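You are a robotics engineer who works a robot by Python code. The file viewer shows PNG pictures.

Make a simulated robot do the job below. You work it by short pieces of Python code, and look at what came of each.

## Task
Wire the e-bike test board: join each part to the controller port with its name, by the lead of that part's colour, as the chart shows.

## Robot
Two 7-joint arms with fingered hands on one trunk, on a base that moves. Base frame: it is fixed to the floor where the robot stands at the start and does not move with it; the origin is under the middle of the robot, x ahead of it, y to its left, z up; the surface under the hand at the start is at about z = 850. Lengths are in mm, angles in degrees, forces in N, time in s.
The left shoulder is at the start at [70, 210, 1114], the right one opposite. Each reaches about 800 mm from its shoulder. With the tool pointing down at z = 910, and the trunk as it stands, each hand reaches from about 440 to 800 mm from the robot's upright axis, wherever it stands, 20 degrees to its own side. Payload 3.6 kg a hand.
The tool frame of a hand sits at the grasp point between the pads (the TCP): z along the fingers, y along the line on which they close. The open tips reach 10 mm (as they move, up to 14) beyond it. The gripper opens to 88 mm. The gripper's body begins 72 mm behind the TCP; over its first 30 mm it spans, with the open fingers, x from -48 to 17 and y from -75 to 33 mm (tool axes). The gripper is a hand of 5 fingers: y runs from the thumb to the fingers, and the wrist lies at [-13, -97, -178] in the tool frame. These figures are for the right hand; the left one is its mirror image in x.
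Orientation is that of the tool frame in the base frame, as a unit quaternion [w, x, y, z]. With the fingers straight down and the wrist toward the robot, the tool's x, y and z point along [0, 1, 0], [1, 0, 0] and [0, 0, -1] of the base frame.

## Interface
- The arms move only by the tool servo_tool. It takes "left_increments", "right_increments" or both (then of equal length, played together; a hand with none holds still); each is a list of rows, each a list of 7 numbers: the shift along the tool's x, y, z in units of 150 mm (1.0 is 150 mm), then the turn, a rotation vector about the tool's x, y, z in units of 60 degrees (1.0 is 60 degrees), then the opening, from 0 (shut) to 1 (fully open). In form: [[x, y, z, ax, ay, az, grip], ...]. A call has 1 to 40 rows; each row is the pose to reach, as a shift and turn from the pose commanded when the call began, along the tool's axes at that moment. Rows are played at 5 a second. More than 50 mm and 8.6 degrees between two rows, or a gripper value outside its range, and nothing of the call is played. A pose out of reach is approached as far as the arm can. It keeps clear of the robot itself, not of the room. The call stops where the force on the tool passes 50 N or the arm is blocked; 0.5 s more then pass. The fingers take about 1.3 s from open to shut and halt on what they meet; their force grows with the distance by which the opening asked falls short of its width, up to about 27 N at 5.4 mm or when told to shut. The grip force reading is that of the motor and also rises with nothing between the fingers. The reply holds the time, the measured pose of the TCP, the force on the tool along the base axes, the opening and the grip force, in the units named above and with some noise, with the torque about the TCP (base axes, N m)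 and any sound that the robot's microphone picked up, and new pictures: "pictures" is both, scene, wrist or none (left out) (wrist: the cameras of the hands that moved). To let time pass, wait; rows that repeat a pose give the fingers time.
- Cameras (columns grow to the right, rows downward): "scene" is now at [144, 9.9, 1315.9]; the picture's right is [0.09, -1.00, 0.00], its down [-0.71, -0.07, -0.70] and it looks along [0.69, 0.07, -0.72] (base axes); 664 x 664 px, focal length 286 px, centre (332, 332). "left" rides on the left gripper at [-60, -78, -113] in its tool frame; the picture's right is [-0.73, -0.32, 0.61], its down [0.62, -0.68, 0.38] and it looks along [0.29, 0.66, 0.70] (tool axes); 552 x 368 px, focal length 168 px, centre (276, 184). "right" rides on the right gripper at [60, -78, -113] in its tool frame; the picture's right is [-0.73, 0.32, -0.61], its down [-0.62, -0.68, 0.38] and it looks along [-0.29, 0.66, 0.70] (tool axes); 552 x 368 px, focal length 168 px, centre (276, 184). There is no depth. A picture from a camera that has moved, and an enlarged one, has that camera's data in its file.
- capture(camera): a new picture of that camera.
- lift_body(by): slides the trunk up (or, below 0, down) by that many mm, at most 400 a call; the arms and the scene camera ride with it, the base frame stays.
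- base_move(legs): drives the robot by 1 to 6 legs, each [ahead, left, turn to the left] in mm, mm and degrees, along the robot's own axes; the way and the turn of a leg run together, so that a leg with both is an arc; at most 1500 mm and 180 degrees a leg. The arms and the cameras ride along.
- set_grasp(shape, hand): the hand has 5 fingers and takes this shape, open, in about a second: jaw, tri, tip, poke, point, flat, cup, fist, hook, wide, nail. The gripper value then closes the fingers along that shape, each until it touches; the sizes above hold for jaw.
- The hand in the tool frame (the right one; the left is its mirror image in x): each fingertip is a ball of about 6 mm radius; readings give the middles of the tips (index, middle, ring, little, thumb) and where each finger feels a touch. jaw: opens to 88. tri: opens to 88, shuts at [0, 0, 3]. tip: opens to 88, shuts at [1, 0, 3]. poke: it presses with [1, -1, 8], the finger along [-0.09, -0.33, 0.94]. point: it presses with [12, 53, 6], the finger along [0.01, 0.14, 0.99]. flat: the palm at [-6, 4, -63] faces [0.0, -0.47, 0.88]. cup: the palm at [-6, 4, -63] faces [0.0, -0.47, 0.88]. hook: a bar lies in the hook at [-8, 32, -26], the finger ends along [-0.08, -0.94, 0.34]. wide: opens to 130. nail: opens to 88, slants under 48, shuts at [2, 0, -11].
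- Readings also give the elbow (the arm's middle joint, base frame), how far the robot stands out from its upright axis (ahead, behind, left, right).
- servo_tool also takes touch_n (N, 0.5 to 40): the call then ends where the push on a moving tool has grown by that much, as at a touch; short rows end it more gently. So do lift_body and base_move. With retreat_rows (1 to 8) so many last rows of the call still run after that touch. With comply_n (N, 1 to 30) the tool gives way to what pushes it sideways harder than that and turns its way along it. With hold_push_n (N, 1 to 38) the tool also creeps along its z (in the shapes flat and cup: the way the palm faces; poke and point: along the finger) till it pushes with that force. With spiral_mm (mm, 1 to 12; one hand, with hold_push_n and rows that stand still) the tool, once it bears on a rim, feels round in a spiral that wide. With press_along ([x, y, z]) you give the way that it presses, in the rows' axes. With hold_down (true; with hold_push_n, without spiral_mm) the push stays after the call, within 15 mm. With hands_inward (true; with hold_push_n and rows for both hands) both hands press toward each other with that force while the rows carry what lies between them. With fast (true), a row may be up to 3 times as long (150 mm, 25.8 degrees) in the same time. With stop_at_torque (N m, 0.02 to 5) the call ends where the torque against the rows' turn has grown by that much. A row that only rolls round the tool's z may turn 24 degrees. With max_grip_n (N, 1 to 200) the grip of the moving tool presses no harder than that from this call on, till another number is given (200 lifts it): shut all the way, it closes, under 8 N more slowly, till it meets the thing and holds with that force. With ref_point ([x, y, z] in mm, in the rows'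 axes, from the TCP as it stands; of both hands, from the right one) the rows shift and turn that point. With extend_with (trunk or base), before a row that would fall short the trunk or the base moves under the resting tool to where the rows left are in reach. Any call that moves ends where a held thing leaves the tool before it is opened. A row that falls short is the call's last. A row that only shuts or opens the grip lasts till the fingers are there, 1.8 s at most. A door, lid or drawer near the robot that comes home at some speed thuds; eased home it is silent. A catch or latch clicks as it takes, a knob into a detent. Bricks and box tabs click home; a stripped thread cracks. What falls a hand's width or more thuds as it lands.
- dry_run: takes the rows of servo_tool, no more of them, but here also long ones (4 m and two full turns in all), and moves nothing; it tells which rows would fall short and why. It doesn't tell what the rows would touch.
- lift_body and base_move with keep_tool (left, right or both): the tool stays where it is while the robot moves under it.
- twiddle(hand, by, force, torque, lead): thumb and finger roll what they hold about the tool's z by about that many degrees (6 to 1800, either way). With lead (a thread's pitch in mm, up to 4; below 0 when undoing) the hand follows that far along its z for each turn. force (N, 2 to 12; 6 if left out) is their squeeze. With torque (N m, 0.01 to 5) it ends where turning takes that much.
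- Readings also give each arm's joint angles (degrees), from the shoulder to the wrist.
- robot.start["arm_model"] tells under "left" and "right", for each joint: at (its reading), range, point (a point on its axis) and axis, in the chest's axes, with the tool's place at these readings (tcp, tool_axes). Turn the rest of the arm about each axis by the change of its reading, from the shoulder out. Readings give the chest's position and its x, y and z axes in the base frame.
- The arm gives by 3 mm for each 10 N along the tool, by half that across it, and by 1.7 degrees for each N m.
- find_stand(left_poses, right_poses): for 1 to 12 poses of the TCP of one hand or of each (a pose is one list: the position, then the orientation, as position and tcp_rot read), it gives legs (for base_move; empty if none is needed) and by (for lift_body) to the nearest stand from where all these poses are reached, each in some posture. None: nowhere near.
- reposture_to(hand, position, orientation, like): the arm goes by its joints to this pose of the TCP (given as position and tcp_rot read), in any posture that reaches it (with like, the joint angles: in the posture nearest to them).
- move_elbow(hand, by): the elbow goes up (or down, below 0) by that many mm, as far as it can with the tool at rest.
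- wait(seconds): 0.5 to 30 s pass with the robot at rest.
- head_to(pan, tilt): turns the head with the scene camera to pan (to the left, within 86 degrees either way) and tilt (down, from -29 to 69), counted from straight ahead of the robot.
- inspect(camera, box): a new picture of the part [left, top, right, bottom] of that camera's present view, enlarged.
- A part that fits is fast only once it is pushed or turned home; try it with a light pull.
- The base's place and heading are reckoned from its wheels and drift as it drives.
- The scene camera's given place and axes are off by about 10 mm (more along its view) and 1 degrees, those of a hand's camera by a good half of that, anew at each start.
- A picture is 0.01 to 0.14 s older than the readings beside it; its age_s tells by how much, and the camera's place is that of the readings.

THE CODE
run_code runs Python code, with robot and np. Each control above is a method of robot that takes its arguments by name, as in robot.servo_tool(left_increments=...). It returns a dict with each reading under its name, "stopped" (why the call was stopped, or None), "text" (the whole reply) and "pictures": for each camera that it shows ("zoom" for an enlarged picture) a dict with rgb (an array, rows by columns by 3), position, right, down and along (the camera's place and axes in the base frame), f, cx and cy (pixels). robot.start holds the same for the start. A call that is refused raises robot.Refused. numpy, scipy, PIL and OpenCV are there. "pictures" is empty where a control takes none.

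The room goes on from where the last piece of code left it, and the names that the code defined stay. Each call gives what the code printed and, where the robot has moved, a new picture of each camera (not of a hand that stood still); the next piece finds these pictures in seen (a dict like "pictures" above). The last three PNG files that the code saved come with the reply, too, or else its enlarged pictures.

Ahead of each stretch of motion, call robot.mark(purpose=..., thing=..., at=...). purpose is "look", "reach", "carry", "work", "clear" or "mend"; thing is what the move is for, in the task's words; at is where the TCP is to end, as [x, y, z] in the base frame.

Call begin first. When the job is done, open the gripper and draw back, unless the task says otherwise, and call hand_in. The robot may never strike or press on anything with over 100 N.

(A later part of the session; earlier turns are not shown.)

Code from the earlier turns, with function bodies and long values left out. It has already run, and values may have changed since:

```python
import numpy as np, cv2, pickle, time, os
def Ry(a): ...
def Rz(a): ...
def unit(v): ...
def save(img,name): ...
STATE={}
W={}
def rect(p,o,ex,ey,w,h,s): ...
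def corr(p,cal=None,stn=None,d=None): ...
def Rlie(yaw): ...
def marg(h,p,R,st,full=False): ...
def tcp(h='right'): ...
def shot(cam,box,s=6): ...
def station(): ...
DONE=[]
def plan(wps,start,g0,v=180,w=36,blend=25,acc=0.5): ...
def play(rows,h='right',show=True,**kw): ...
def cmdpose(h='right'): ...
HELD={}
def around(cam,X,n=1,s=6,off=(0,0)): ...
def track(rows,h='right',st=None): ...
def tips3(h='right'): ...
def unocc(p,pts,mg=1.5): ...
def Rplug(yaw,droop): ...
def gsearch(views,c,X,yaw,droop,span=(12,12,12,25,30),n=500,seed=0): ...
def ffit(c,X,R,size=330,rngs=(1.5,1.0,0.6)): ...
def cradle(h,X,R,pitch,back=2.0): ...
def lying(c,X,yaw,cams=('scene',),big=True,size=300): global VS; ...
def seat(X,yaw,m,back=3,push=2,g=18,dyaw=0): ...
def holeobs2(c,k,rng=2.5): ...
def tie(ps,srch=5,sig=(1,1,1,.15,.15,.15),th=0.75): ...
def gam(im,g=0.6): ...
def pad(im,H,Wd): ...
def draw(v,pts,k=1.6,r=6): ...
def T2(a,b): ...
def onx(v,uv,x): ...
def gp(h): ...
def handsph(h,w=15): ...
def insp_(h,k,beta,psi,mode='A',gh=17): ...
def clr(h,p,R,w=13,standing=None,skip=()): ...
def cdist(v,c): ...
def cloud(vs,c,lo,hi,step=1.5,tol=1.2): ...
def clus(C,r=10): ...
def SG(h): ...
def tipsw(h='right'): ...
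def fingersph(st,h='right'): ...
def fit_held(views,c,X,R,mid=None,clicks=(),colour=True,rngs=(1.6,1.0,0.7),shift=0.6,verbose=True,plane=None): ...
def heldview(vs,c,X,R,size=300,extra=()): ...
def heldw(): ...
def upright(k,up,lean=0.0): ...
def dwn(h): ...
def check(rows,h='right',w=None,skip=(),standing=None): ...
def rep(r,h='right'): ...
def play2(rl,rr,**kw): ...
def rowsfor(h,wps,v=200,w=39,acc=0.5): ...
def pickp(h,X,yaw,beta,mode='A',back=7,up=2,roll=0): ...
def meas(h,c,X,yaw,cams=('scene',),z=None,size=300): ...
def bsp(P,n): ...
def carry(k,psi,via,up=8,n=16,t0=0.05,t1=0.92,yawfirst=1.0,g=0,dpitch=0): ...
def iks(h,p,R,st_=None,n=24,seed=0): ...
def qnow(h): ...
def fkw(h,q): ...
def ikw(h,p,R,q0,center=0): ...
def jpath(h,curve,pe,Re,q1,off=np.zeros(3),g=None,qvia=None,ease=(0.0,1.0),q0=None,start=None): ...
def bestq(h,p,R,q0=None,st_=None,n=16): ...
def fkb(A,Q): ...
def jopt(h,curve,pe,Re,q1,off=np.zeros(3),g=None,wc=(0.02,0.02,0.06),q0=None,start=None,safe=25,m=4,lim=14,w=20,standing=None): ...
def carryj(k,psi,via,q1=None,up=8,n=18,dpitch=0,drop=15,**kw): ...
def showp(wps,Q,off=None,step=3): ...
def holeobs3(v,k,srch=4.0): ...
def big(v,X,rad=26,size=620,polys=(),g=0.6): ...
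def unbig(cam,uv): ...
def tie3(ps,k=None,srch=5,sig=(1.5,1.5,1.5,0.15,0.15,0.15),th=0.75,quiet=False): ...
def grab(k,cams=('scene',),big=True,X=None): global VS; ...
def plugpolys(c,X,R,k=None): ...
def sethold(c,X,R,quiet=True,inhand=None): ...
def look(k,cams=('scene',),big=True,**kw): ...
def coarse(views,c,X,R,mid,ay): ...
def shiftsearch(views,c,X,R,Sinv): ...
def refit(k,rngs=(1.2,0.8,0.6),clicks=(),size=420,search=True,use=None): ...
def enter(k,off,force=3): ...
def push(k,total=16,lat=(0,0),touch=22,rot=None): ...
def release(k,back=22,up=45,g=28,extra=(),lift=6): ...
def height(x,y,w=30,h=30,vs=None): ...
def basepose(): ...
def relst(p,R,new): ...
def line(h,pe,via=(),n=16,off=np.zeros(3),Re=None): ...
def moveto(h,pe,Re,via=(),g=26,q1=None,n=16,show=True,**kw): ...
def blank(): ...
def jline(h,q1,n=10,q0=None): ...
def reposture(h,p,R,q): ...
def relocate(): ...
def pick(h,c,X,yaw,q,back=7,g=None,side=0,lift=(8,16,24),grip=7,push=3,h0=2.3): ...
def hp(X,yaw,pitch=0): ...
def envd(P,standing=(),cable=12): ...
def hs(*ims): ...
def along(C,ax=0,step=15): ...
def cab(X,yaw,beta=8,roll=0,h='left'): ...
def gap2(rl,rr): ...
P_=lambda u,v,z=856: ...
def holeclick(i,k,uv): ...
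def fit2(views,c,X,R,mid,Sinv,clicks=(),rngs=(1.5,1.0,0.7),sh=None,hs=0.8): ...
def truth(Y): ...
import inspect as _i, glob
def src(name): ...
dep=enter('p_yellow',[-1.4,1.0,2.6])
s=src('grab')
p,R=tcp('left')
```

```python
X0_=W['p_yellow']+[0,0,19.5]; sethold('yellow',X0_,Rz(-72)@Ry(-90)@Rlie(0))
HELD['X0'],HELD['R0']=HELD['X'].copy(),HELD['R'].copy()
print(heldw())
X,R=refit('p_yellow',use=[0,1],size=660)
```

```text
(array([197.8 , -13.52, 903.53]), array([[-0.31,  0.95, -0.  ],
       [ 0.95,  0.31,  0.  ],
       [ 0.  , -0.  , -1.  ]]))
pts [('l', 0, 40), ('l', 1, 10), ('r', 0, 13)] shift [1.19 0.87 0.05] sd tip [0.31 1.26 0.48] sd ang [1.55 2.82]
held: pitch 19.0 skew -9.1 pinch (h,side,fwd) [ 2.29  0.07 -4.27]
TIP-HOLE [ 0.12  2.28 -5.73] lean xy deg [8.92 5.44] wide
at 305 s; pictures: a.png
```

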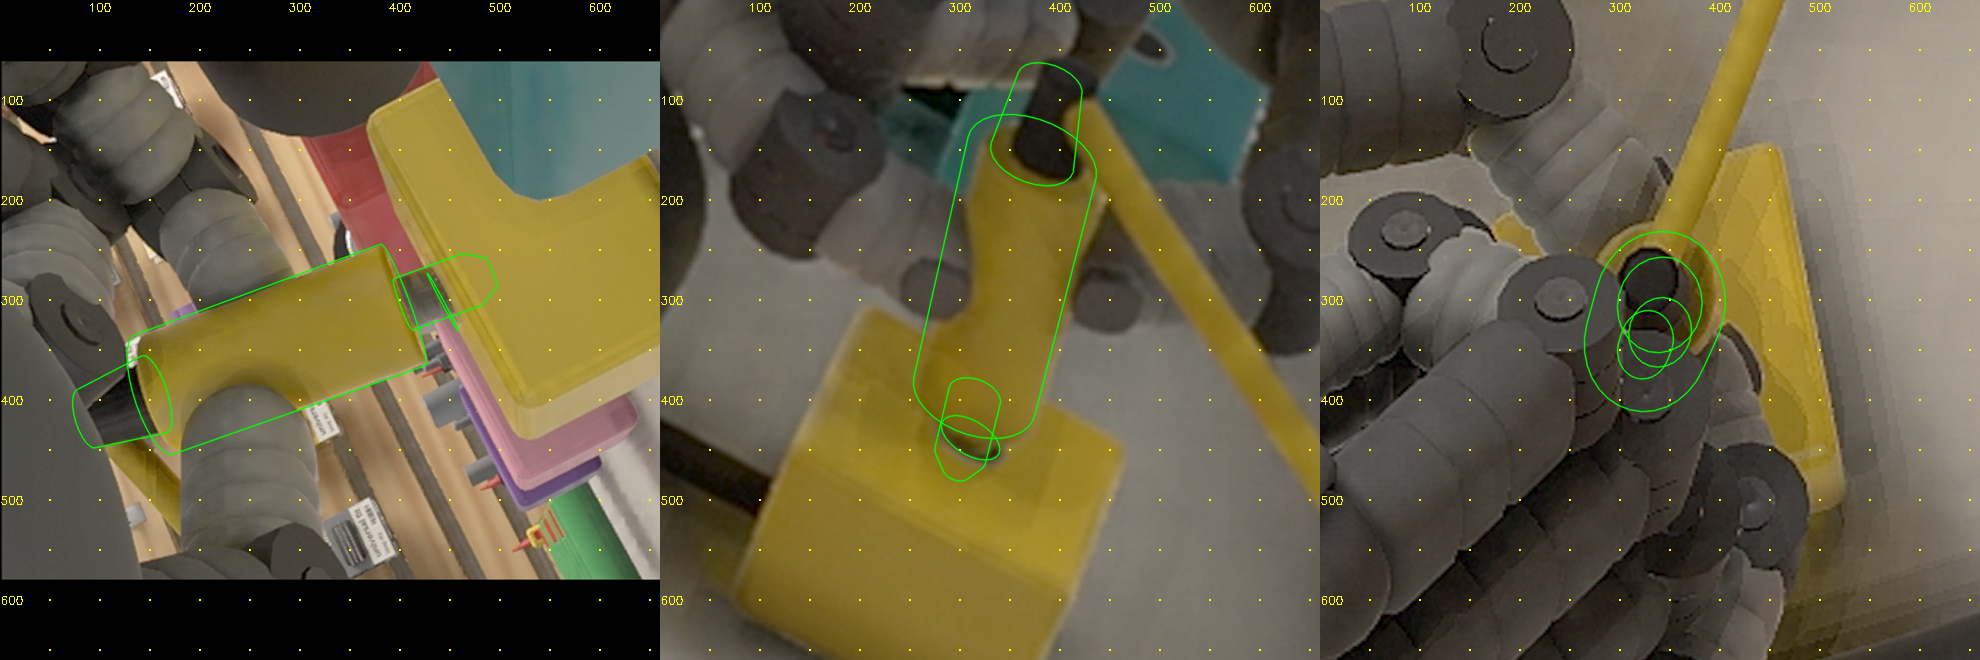

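```python
robot.mark(purpose='mend',thing='yellow plug leaning in the THROTTLE socket',at=[200.4,-24.3,903.4])
p,R=tcp('left')
r=play([(p+[1.8,0.6,1.2],R,0),(p+[3.5,1.2,2],R,0),(p+[3.5,1.2,2],R,0)],'left',max_grip_n=20); print(r['left_fingertips'])
sethold('yellow',W['p_yellow']+[0,0,19],Rz(-72)@Ry(-90)@Rlie(0))
X,R=look('p_yellow',('right','scene'),use=[0,1],size=660)
```

```text
t 305.6 stop  | p [200.3 -23.5 903.4] F [-3.5, -1.2, 3.4] w 5.8 g 20.1 q [63, 61, -112, 131, -29, 19, -7]
   > left_touch: [[-3.2, 6.5, -9.4], -, -, -, [0.9, -7.6, -12.5]]
[[-3.3, 8.5, -10.4], [7.4, -2.4, -48.8], [20.3, -3.0, -55.4], [31.0, -4.9, -59.3], [1.3, -9.1, -12.6]]
left no features
right tie [ 0.92  0.35  0.64  0.02 -0.01 -0.11] n 17 hole bad {}
scene tie [ 0.38 -0.   -0.51 -0.    0.02  0.01] n 14  bad {}
pts [('l', 0, 30), ('l', 1, 8), ('r', 0, 13)] shift [ 0.96 -0.33 -0.42] sd tip [0.33 2.37 1.53] sd ang [1.61 2.86]
held: pitch 8.8 skew -7.1 pinch (h,side,fwd) [ 2.88 -0.35 -3.8 ]
TIP-HOLE [ 1.53  5.43 -2.38] lean xy deg [ 3.83 14.4 ] wide
at 306 s; pictures: scene, left, a.png
```

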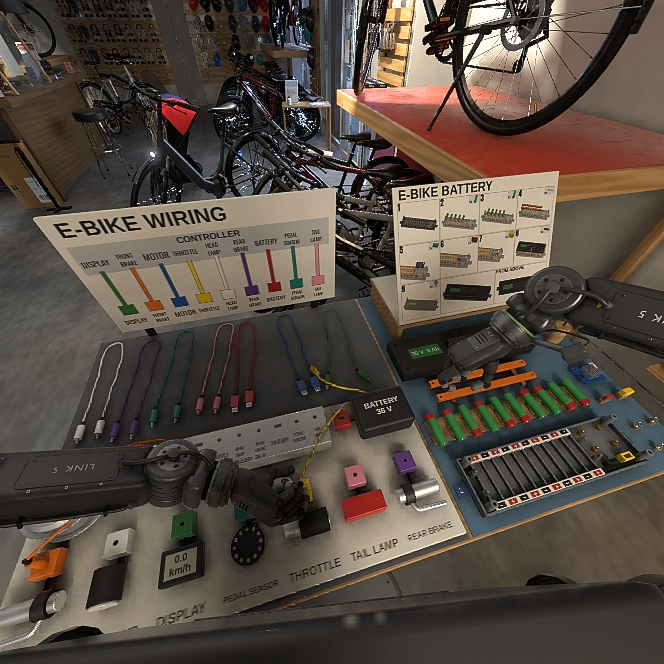

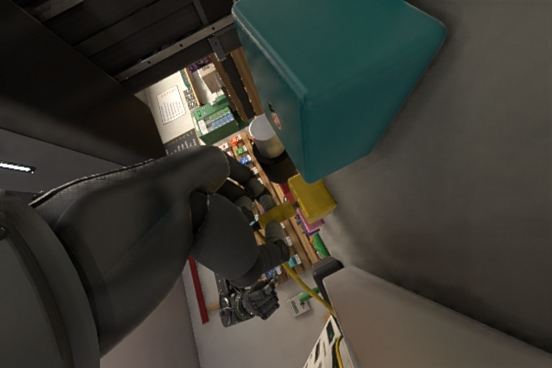

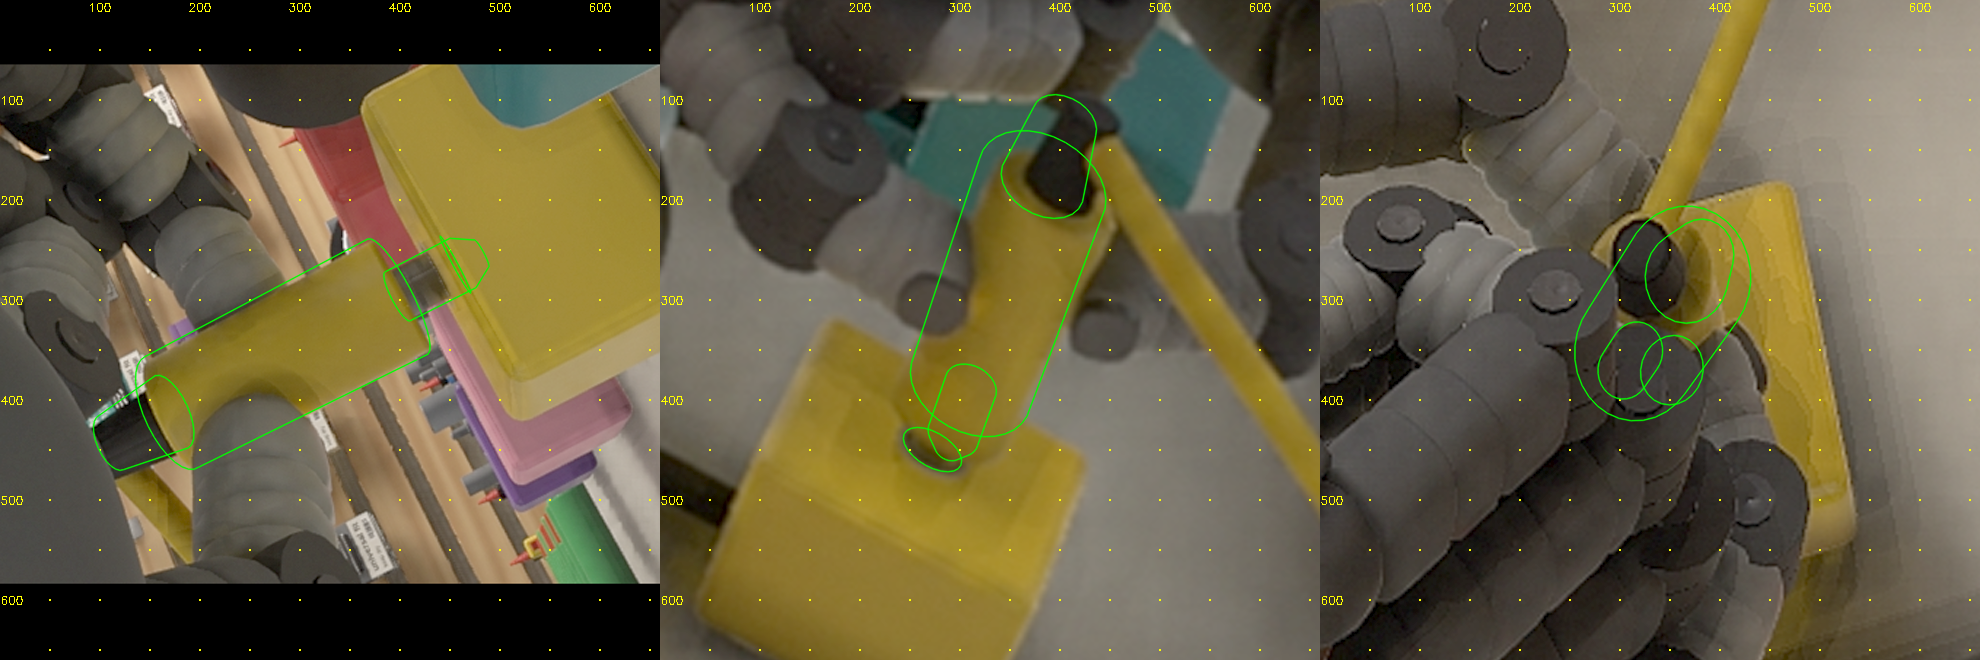

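```python
def ovl(k,c,dep,Rr=None,size=660):
    Rr=Ry(-90)@Rlie(0) if Rr is None else Rr; X=W[k]+[0,0,23.6-dep]
    save(np.hstack([big(v,X-[0,0,4],rad=32,size=size,polys=plugpolys(c,X,Rr,k)) for v in VS]),'a')
ovl('p_yellow','yellow',4.2)
print([v['position'] for v in VS])
```

```text
[array([226.9 , 112.24, 894.16]), array([ 193.76, -389.28, 1114.29]), array([  57.86,  -28.13, 1419.69])]
at 306 s; pictures: a.png
```

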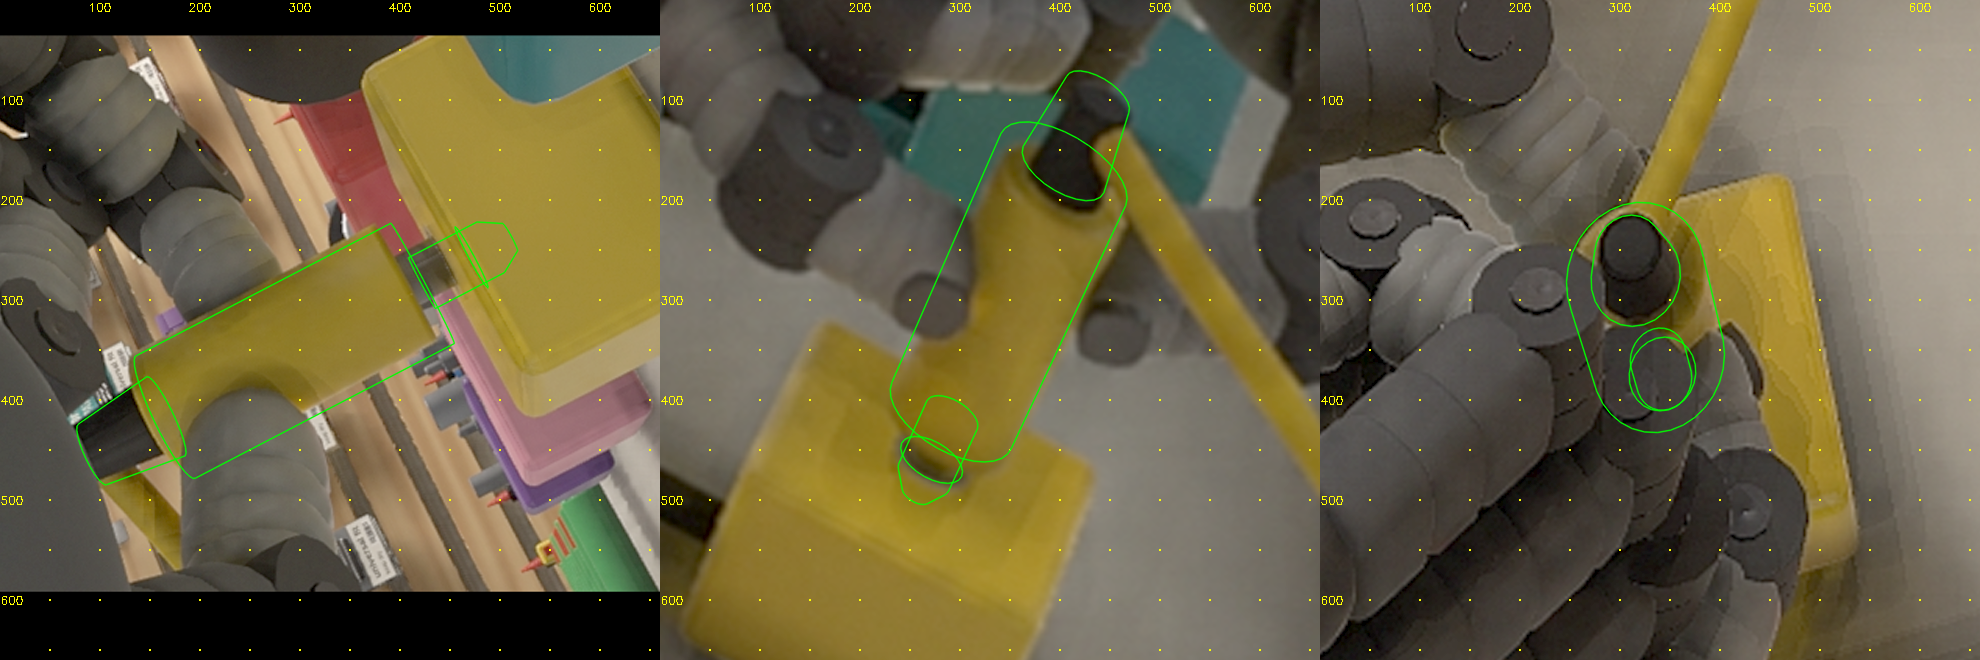

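```python
robot.mark(purpose='work',thing='yellow plug into the THROTTLE socket',at=[200.5,-23.5,894])
p,R=tcp('left')
r=play([(p+[0.1*d,0,-d],R,0) for d in (0.5,3,6,9,12,15,17)],'left',touch_n=22,max_grip_n=26); print(r['text'][:400]); print(r['left_fingertips'], p-tcp('left')[0])
grab('p_yellow',('right','scene')); ovl('p_yellow','yellow',9.4)
```

```text
t 307.7 stop stopped in row 7 (left hand): the force on the tool changed by as much as w | p [200.1 -24.2 895.6] F [-4.2, -0.9, 7.0] w 6.3 g 25.8 q [62, 60, -111, 129, -29, 20, -8]
   > left_touch: [[-3.0, 6.0, -9.5], -, -, -, [2.8, -6.0, -13.1]]
   > heard: snap
time: 307.7
left_position: [201.6, -24.3, 895.6]
left_tcp_rot: [0.33, 0.666, -0.489, 0.456]
left_force: [-4.2, -0.9, 7.0]
left_moment: [0.04, 0.13, 0.08]
left_gripper_width: 6.3
left_grasp_force: 25.8
left_shape: nail
left_fingertips: [[-3.1, 9.6, -10.2], [7.4, -2.4, -48.8], [20.3, -3.0, -55.4], [31.0, -4.9, -59.3], [2.9, -9.6, -13.3]]
left_touch: [[-3.0, 6.0, -9.5], -, -, -, [2.8, -6.0, -13.1]]
l
[[-3.1, 9.6, -10.2], [7.4, -2.4, -48.8], [20.3, -3.0, -55.4], [31.0, -4.9, -59.3], [2.9, -9.6, -13.3]] [0.2 0.7 7.8]
left no features
right tie [ 1.07  0.25  0.61  0.01 -0.02 -0.1 ] n 16  bad {}
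scene tie [ 0.39 -0.04 -0.58  0.    0.02  0.01] n 14  bad {}
at 308 s; pictures: scene, left, a.png
```

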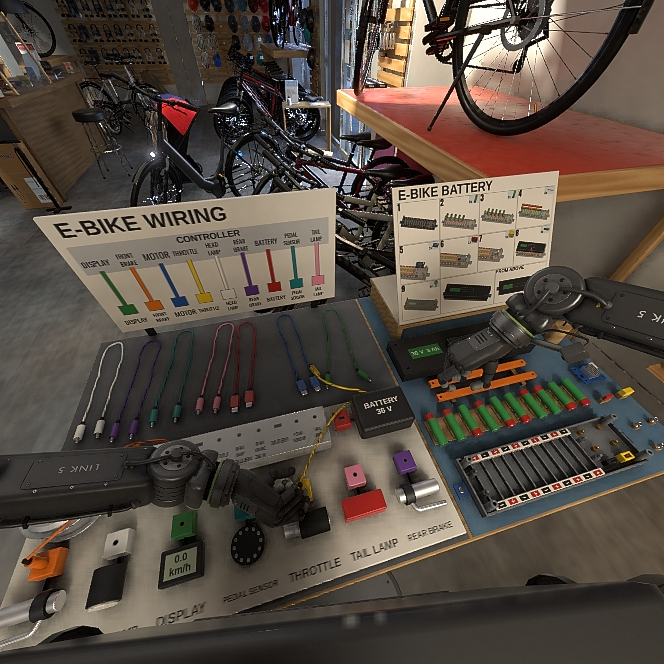

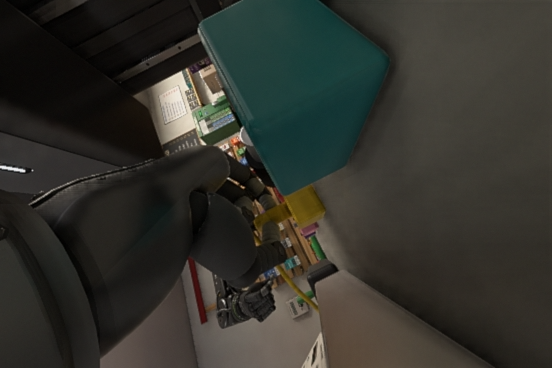

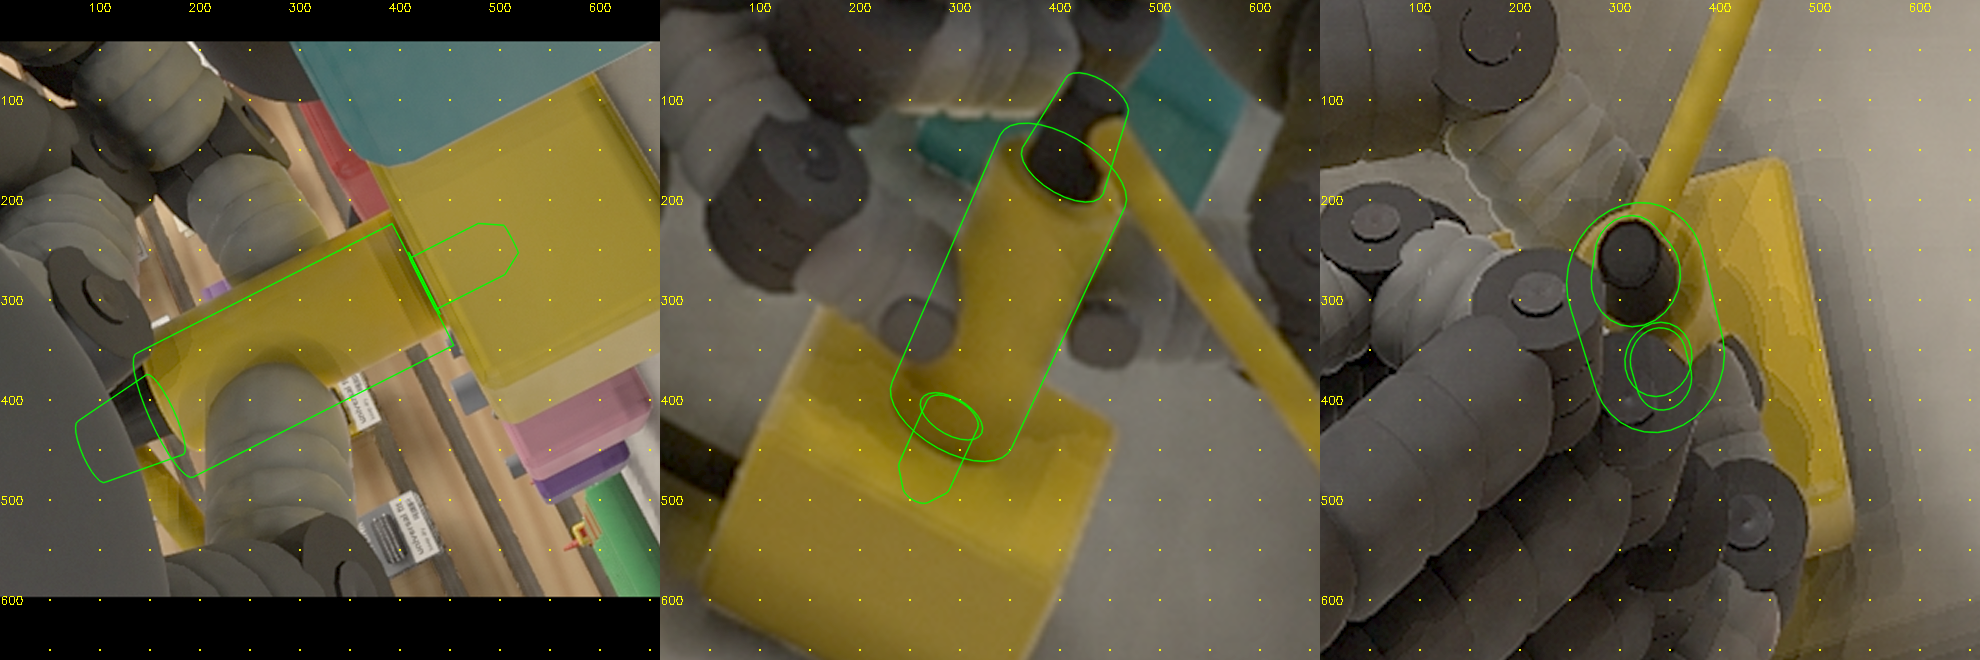

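```python
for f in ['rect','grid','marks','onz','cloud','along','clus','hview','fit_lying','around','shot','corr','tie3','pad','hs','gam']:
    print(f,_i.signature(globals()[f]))
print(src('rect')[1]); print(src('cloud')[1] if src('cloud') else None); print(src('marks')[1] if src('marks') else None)
a=corr(around('scene',[420,-110,860],1,4)); b=corr(around('right',[400,-110,870],1,2.5))
save(hs([gam(a['rgb']),gam(b['rgb'])]),'a')
```

```text
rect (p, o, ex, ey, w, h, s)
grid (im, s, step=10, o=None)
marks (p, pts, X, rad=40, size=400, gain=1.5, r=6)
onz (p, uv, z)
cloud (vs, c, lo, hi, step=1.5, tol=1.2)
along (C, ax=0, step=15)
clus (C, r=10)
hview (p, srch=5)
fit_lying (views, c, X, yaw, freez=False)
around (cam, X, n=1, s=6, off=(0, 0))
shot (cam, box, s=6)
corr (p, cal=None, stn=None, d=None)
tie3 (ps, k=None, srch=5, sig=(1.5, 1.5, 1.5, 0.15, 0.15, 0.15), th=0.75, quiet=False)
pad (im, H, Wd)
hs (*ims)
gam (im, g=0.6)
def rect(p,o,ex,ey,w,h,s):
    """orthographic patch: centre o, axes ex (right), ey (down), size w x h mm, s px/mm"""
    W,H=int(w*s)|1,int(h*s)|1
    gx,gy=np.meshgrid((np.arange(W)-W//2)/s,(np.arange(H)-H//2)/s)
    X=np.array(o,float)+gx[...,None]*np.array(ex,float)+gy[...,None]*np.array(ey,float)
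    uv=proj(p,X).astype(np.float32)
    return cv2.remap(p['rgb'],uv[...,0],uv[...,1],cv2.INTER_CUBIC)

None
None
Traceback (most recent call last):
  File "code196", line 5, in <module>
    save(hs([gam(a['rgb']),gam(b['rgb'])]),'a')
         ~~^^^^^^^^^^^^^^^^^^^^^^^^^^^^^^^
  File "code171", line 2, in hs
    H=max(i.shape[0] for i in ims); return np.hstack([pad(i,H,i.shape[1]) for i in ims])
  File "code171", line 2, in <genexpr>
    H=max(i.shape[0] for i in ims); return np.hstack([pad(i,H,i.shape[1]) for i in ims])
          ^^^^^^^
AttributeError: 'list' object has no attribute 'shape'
at 308 s; pictures: 2212_zoom.png, 2214_zoom.png
```

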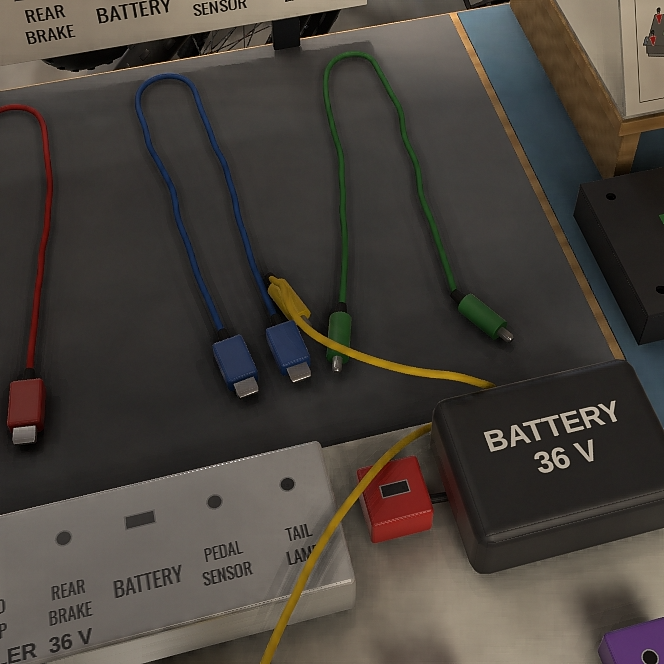

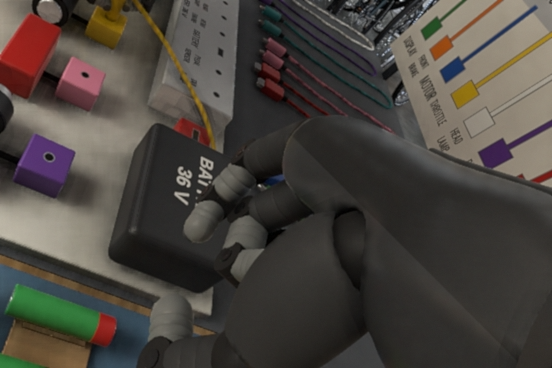

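```python
a=around('scene',[432,-110,858],1,6); wd=around('scene',[300,-50,880],1,2.6); tie3([a,wd],None,sig=(.6,.6,.6,.12,.12,.12)); a=corr(a)
im=rect(a,[425,-120,856],[0,-1,0],[-1,0,0],200,150,6)
im=gam(im).copy()
for x in range(360,500,20):
    for y in range(-220,-19,20):
        u=int(600-(y+120)*6); v=int(450-(x-425)*6); cv2.circle(im,(u,v),2,(255,255,0),-1)
        if y==-40: cv2.putText(im,str(x),(u+4,v),0,0.5,(255,255,0))
        if x==360: cv2.putText(im,str(y),(u,v+16),0,0.5,(255,255,0))
save(im,'a'); print(a['position'])
```

```text
scene tie [ 1.18  0.09 -0.42 -0.01  0.1   0.01] n 14  bad {}
[  58.36  -28.03 1419.58]
at 308 s; pictures: a.png
```

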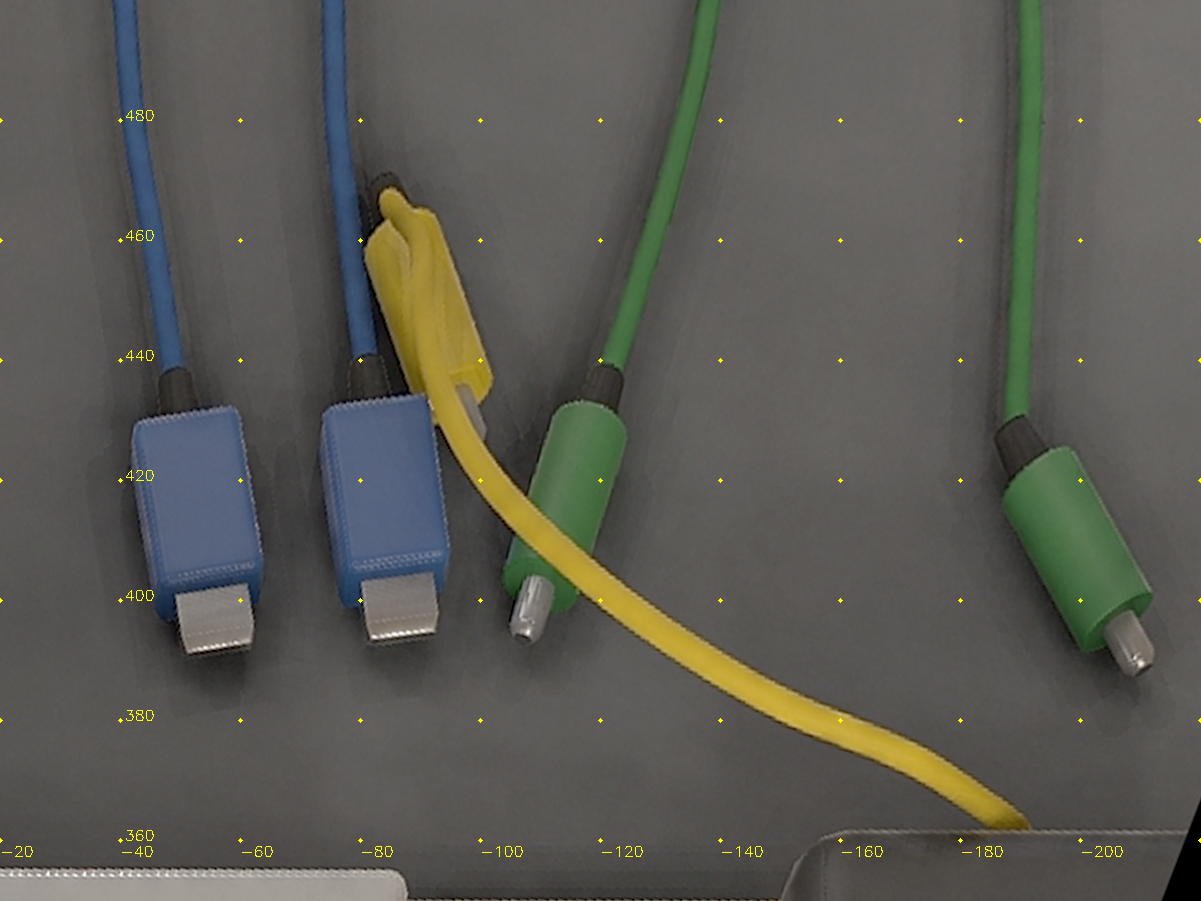

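```python
st=station(); print(st, basepose())
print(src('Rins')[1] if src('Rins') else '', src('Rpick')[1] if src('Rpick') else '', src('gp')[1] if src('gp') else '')
print('cable pinch left')
for yaw in (30,45,60,210,225,240):
    o=[]
    for be in (-30,-15,0,15,30):
        p,R=cab([392,-113,872],yaw,be,0,'left'); o.append((marg('left',p,R,st),clr('left',p,R,14)[0][:2]))
    print(yaw,o)
print('c_yellow right')
for psi in (40,50,60,70,80,90,100):
    o=[]
    for be in (15,22,30,40):
        p,R=insp_('right','c_yellow',be,psi); o.append((marg('right',p,R,st),marg('right',p,R,(-44+st[0]+71,32,15,st[3])),clr('right',p,R,26,skip=('c_yellow',))[0][:2]))
    print(psi,o)
blank()
```

```text
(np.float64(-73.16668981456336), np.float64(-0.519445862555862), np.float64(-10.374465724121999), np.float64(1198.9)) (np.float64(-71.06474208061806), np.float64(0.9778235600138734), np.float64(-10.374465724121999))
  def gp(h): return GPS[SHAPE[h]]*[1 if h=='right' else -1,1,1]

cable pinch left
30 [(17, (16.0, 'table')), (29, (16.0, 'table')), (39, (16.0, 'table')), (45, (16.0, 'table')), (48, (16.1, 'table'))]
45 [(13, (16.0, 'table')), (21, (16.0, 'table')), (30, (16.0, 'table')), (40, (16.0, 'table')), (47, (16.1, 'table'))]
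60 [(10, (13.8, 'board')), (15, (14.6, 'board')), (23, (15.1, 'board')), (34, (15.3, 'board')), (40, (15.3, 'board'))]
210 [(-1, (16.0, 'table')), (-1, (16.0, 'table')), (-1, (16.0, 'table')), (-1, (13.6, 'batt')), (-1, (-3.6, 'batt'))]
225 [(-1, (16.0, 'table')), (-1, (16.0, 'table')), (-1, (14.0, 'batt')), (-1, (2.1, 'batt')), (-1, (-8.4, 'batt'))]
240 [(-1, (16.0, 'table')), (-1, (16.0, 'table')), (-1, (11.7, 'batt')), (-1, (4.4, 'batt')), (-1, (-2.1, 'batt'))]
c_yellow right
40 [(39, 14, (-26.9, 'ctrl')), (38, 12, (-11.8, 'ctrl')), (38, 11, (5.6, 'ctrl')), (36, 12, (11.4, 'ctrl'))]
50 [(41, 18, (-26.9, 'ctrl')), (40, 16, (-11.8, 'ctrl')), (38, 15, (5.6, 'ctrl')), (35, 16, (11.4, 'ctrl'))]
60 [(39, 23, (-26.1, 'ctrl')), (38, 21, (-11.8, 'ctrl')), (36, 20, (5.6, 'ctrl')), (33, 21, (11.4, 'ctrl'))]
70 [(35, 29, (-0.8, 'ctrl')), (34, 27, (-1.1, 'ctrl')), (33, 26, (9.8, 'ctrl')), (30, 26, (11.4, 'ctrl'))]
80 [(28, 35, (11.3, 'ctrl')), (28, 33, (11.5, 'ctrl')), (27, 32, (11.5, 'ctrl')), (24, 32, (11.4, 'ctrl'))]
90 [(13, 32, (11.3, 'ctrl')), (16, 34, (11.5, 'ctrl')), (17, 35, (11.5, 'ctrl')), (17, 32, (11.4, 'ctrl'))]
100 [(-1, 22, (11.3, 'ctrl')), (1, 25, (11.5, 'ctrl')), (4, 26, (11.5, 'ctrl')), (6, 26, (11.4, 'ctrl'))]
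at 308 s; pictures: a.png
```

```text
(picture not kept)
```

```python
h='left'; p,R=tcp(h); f=unit(R[:,2]*[1,1,0])
pe,Re=cab([394,-111,872+40],50,8,0,h)
p1=p-f*24+[0,0,16]; p2=p-f*34+[0,0,52]
q1=bestq(h,pe,Re)
wps,Q=jopt(h,bsp([p2,p2+[20,0,60],pe+[-60,40,60],pe],16),pe,Re,q1,g=list(np.linspace(28,14,16)),start=(p2,R),standing=DONE+['p_yellow']); showp(wps,Q,np.zeros(3),3)
WP=wps
rows=plan([(p1,R,28,90),(p2,R,28,140)]+wps,(p,R),28/88,200,39,acc=0.4); check(rows,h,standing=DONE+['p_yellow']); print(track(rows,h))
blank()
```

```text
goal q [(24, [71, 29, -91, 107, 44, -57, 61]), (20, [65, 29, -84, 107, 43, -61, 56])]
   [252. -14. 972.] z [ 0.3 -0.8 -0.5] [75, 66, -110, 130, -11, 26, 11]
   [280. -35. 970.] z [ 0.3 -0.7 -0.6] [75, 62, -108, 130, 2, 13, 22]
   [314. -59. 957.] z [ 0.3 -0.5 -0.8] [75, 56, -105, 130, 15, -8, 34]
   [353. -81. 936.] z [ 0.2 -0.3 -0.9] [74, 46, -99, 124, 28, -31, 47]
   [ 387. -105.  911.] z [-0.  -0.2 -1. ] [72, 33, -93, 113, 40, -51, 58]
rows 23 clear [(1.4, 'throttle', 4, 0), (17.4, 'b_green', 69, 2), (28.8, 'ctrl', 69, 3)] | dry: every row is in reach 
track: max err 0.0 min margin 8 end q [  80.   28. -102.  107.   46.  -51.   69.] max step 7.0
[(array([  61.75,   61.37, -110.55,  129.01,  -28.73,   21.42,   -8.07]), np.float64(2.1226559105276502e-07), 14.985325062715305), (array([  62.77,   64.19, -111.08,  131.02,  -29.39,   22.42,   -7.56]), np.float64(2.8721858192798784e-07), 12.979849158158345), (array([  65.53,   67.79, -112.1 ,  134.23,  -30.57,   23.55,   -5.39]), np.float64(4.336580102817729e-07), 9.772686265532087), (array([  69.23,   70.03, -111.92,  136.14,  -29.88,   25.22,   -0.78]), np.float64(4.3710367509753135e-07), 7.855972884399961), (array([  71.32,   69.39, -109.74,  134.45,  -25.13,   27.04,    4.33]), np.float64(2.3847691041051745e-07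), 9.551406902406853), (array([  72.09,   67.66, -107.63,  131.78,  -19.35,   27.54,    9.24]), np.float64(1.256065322976201e-07), 12.223560463218064), (array([  72.35,   66.47, -106.44,  130.45,  -14.91,   26.26,   13.63]), np.float64(8.287788224306372e-08), 13.554602683710613), (array([  72.44,   65.42, -105.82,  129.89,  -11.01,   23.43,   18.07]), np.float64(5.755503177499745e-08), 14.10983749838482), (array([  72.56,   64.33, -105.63,  129.84,   -7.61,   19.36,   22.43]), np.float64(3.611911270597968e-08), 14.164640961915381), (array([  72.94,   63.  , -105.69,  129.98,   -4.41,   14.31,   26.77]), np.float64(1.5364902093042874e-08), 14.016369594680327), (array([  73.66,   61.32, -105.89,  130.12,   -1.18,    8.52,   31.05]), np.float64(2.443409345601467e-09), 13.875765908438268), (array([  74.59,   59.41, -106.14,  130.12,    2.1 ,    2.6 ,   34.95]), np.float64(2.8408664006067517e-10), 13.876128079086556), (array([  75.64,   57.08, -106.3 ,  129.88,    5.86,   -3.87,   38.83]), np.float64(2.0539308455622646e-10), 14.121006136106331), (array([  76.59,   54.48, -106.2 ,  129.28,    9.89,  -10.38,   42.5 ]), np.float64(7.817350503573404e-09), 14.71622563561533), (array([  77.38,   51.62, -105.82,  128.24,   14.11,  -16.76,   46.07]), np.float64(2.818748992336963e-08), 15.760939859387122), (array([  78.02,   48.52, -105.23,  126.67,   18.45,  -22.88,   49.62]), np.float64(4.967421032504391e-08), 17.33471574886886), (array([  78.52,   45.39, -104.55,  124.65,   22.66,  -28.37,   52.98]), np.float64(5.827283605675472e-08), 19.346926747084026), (array([  78.98,   41.94, -103.81,  122.01,   27.18,  -33.77,   56.46]), np.float64(4.952042945877519e-08), 21.990997239586946), (array([  79.38,   38.4 , -103.1 ,  118.87,   31.78,  -38.79,   59.83]), np.float64(2.6545329324835044e-08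), 25.12751238737613), (array([  79.69,   34.83, -102.46,  115.3 ,   36.45,  -43.46,   63.03]), np.float64(4.045264450643855e-09), 28.703064883330796), (array([  79.92,   31.47, -101.97,  111.55,   40.92,  -47.6 ,   65.87]), np.float64(3.354538463442467e-09), 32.45100572246683), (array([  80.06,   28.93, -101.68,  108.42,   44.4 ,  -50.51,   67.86]), np.float64(2.4612881194522898e-08), 30.490715123290393), (array([  80.15,   28.1 , -101.67,  107.36,   45.55,  -51.37,   68.51]), np.float64(3.4461601065709735e-08), 29.62972609024129)]
at 308 s; pictures: scene, a.png
```

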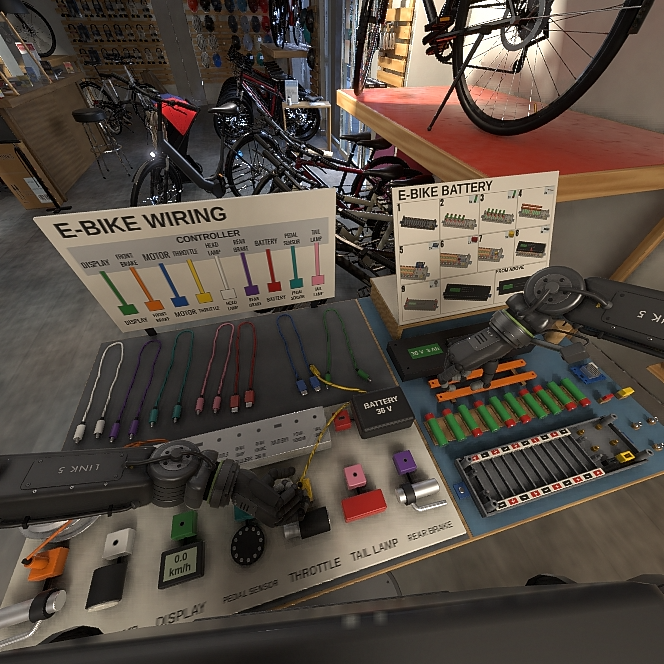

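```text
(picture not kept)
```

```python
DONE.append('p_yellow'); p,R=tcp(h)
robot.mark(purpose='clear',thing='yellow plug in the THROTTLE socket',at=[float(x) for x in p2])
play([(p+[0,0,3],R,0.05),(p+[0,0,3],R,28/88)],h,max_grip_n=200)
rows=plan([(p1+[0,0,2],R,28,90),(p2,R,28,140)]+WP,cmdpose(h),28/88,200,39,acc=0.4)
robot.mark(purpose='reach',thing='yellow lead, by its cable near the free plug',at=[float(x) for x in pe])
play(rows,h)
HELD['h']=h; vs=grab(None,('scene','right'),X=np.array([405,-105,870.]))
v0=corr(around('left',[405,-105,868],1,2.5))
save(hs(gam(v0['rgb']),gam(vs[1]['rgb']),gam(vs[2]['rgb'])),'a')
```

```text
t 309.6 stop  | p [205.3 -23.  896.9] F [-0.6, 0.7, 1.4] w 28.6 g 0.0 q [62, 61, -111, 129, -29, 20, -8]
   > left_touch: [-, [8.0, 2.5, -20.2], -, -, -]
t 314.6 stop  | p [ 391.3 -113.2  900.7] F [-0.4, -0.8, -0.7] w 15.0 g 0.0 q [77, 29, -98, 109, 44, -54, 68]
left tie [ 0.95 -0.33  0.43 -0.03 -0.03  0.13] n 2  bad {}
scene tie [ 1.19  0.12 -0.29 -0.01  0.11  0.01] n 17  bad {}
right tie [ 0.68 -0.19  0.59 -0.04 -0.11 -0.05] n 17  bad {'c_green': 1.4}
at 315 s; pictures: scene, left, a.png
```

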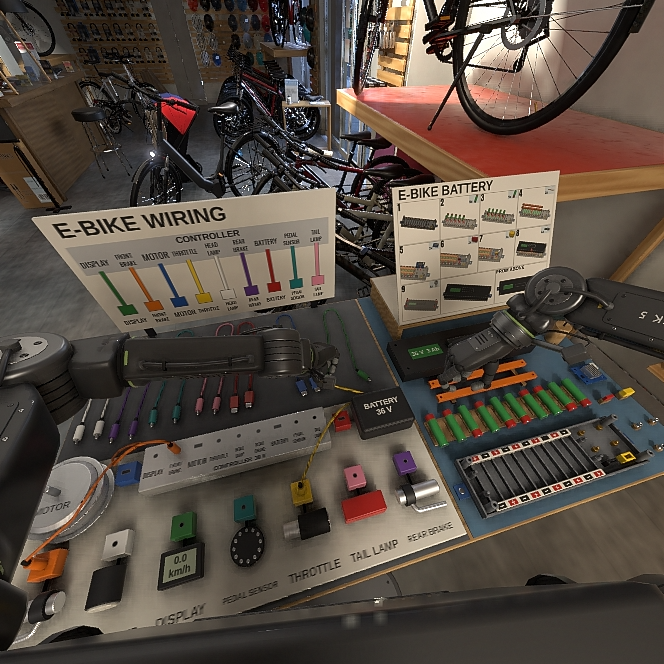

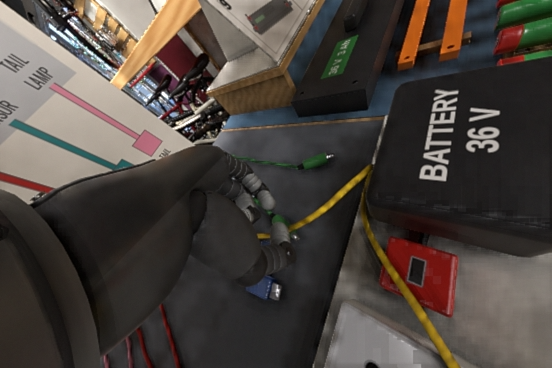

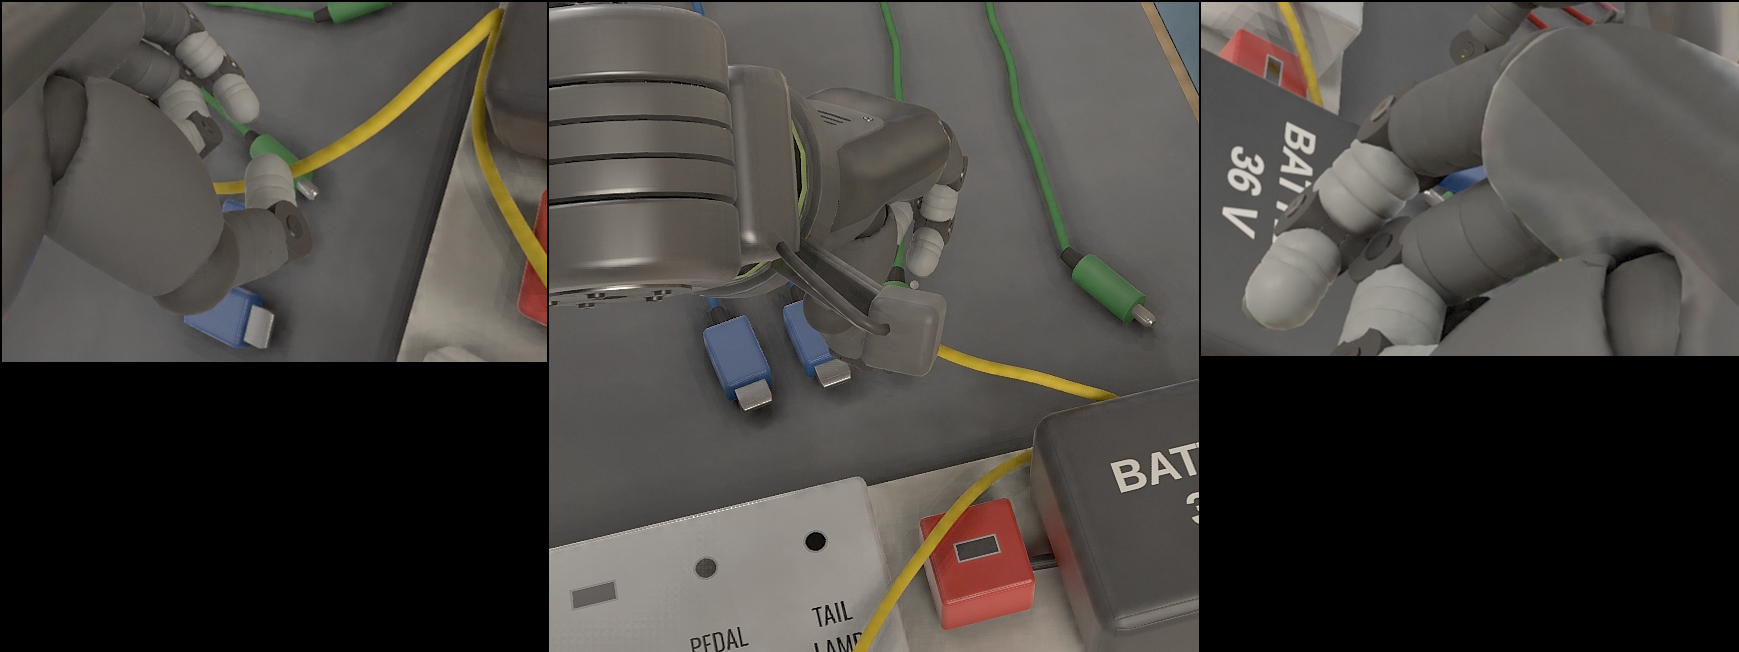

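```python
C=cloud([a,v0],'yellow',[340,-200,850],[430,-85,900],step=1.0,tol=0.8)
print(len(C)); print(along(C,1,8))
print(tipsw('left'))
```

```text
10940
[[342, -176, 890], [345, -176, 886], [343, -169, 896], [347, -168, 891], [348, -161, 896], [353, -161, 888], [358, -160, 881], [352, -153, 896], [357, -153, 887], [363, -153, 879], [368, -153, 870], [341, -145, 865], [340, -144, 873], [356, -145, 896], [360, -145, 889], [366, -145, 880], [371, -145, 871], [377, -145, 863], [381, -144, 857], [360, -137, 896], [365, -137, 888], [370, -137, 880], [376, -137, 872], [381, -137, 864], [387, -137, 856], [390, -136, 850], [364, -129, 896], [370, -129, 889], [375, -129, 881], [381, -129, 872], [387, -129, 863], [393, -129, 855], [397, -129, 850], [370, -121, 897], [375, -121, 890], [381, -121, 882], [387, -121, 873], [393, -121, 865], [399, -121, 856], [403, -121, 851], [376, -113, 897], [382, -113, 891], [384, -112, 896], [387, -113, 883], [393, -113, 874], [392, -112, 883], [399, -113, 866], [405, -113, 858], [409, -113, 852], [398, -97, 895], [405, -97, 888], [409, -96, 895], [411, -97, 881], [414, -96, 888], [417, -97, 873], [420, -96, 880], [422, -97, 865], [426, -96, 872], [427, -97, 858], [428, -96, 866], [429, -97, 850]]
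[[ 402.26 -122.83  911.57]
 [ 379.94 -104.31  911.67]]
at 315 s; pictures: none, as the robot has not moved
```

```python
z=corr(around('left',[385,-130,868],1,6)); im=z['rgb'].astype(float)
from scipy import ndimage as ndi
def widths(z,col,seed=None):
    im=z['rgb'].astype(float)
    if col=='yellow': s=(im[...,0]+im[...,1])/2-im[...,2]
    elif col=='green': s=im[...,1]-(im[...,0]+im[...,2])/2
    return s
s=widths(z,'yellow'); m=s>22; lab,n=ndi.label(m); print(n,np.bincount(lab.ravel())[1:])
dt=ndi.distance_transform_edt(m)
out=[]
for u in range(20,z['rgb'].shape[1]-20,25):
    v=dt[:,u].argmax()
    if dt[v,u]<3: continue
    # local direction
    v1=dt[:,u-8].argmax(); v2=dt[:,u+8].argmax(); sl=(v2-v1)/16
    wv=(m[max(0,v-50):v+50,u]).sum()/np.sqrt(1+sl*sl)
    d=z['right']*(u-z['cx'])/z['f']+z['down']*(v-z['cy'])/z['f']+z['along']; n_=np.linalg.norm(d)
    # angular width across the cable
    t=np.array([-sl,1])/np.hypot(sl,1); da=[z['right']*(u+k*t[0]*wv/2-z['cx'])/z['f']+z['down']*(v+k*t[1]*wv/2-z['cy'])/z['f']+z['along'] for k in(-1,1)]
    d1=z['right']*(u+8-z['cx'])/z['f']+z['down']*(v2-z['cy'])/z['f']+z['along']; nn=unit(np.cross(d,d1)); ang=abs(unit(da[0])@nn-unit(da[1])@nn)
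    out.append((u,v,round(wv,1),(z['position']+d/n_*4.0/ang).round(0).tolist(),(z['position']+d/n_*4.4/ang).round(0).tolist()))
for o in out: print(o)
print(z['position']); save(gam(z['rgb']),'a')
# diameter from the scene picture (green cable on the mat)
g=rect(a,[520,-190,851.5],[0,-1,0],[-1,0,0],30,60,10).astype(float); sg=g[...,1]-(g[...,0]+g[...,2])/2; print((sg>sg.max()*0.3).sum(1)[::60]/10)
```

```text
20 [17311    11     2     2     1     1     3     6     1     2     3     2     1     1     1     1     2     6     1  1204]
(20, np.int64(300), np.float64(29.8), [404.0, -97.0, 893.0], [413.0, -97.0, 880.0])
(170, np.int64(255), np.float64(38.9), [374.0, -109.0, 910.0], [380.0, -110.0, 899.0])
(195, np.int64(244), np.float64(34.9), [373.0, -112.0, 907.0], [378.0, -113.0, 896.0])
(220, np.int64(231), np.float64(35.8), [369.0, -114.0, 909.0], [375.0, -115.0, 899.0])
(245, np.int64(218), np.float64(36.7), [366.0, -116.0, 911.0], [371.0, -118.0, 901.0])
(270, np.int64(204), np.float64(36.6), [364.0, -119.0, 910.0], [369.0, -121.0, 899.0])
(295, np.int64(189), np.float64(37.3), [361.0, -121.0, 911.0], [366.0, -123.0, 901.0])
(320, np.int64(172), np.float64(37.1), [360.0, -124.0, 910.0], [364.0, -126.0, 900.0])
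(345, np.int64(155), np.float64(38.4), [356.0, -126.0, 913.0], [361.0, -128.0, 903.0])
(370, np.int64(136), np.float64(40.0), [353.0, -127.0, 917.0], [357.0, -130.0, 907.0])
(395, np.int64(115), np.float64(38.4), [353.0, -132.0, 912.0], [357.0, -135.0, 902.0])
(420, np.int64(93), np.float64(38.7), [351.0, -135.0, 912.0], [355.0, -138.0, 902.0])
(445, np.int64(69), np.float64(40.1), [348.0, -137.0, 916.0], [351.0, -140.0, 906.0])
(470, np.int64(46), np.float64(40.1), [346.0, -140.0, 916.0], [350.0, -144.0, 906.0])
(495, np.int64(23), np.float64(40.4), [344.0, -142.0, 918.0], [347.0, -146.0, 908.0])
[ 313.22  -99.23 1015.91]
[4.2 4.2 4.2 4.  4.  4.3 4.1 4.1 4.  4.3 4.1]
at 315 s; pictures: a.png
```

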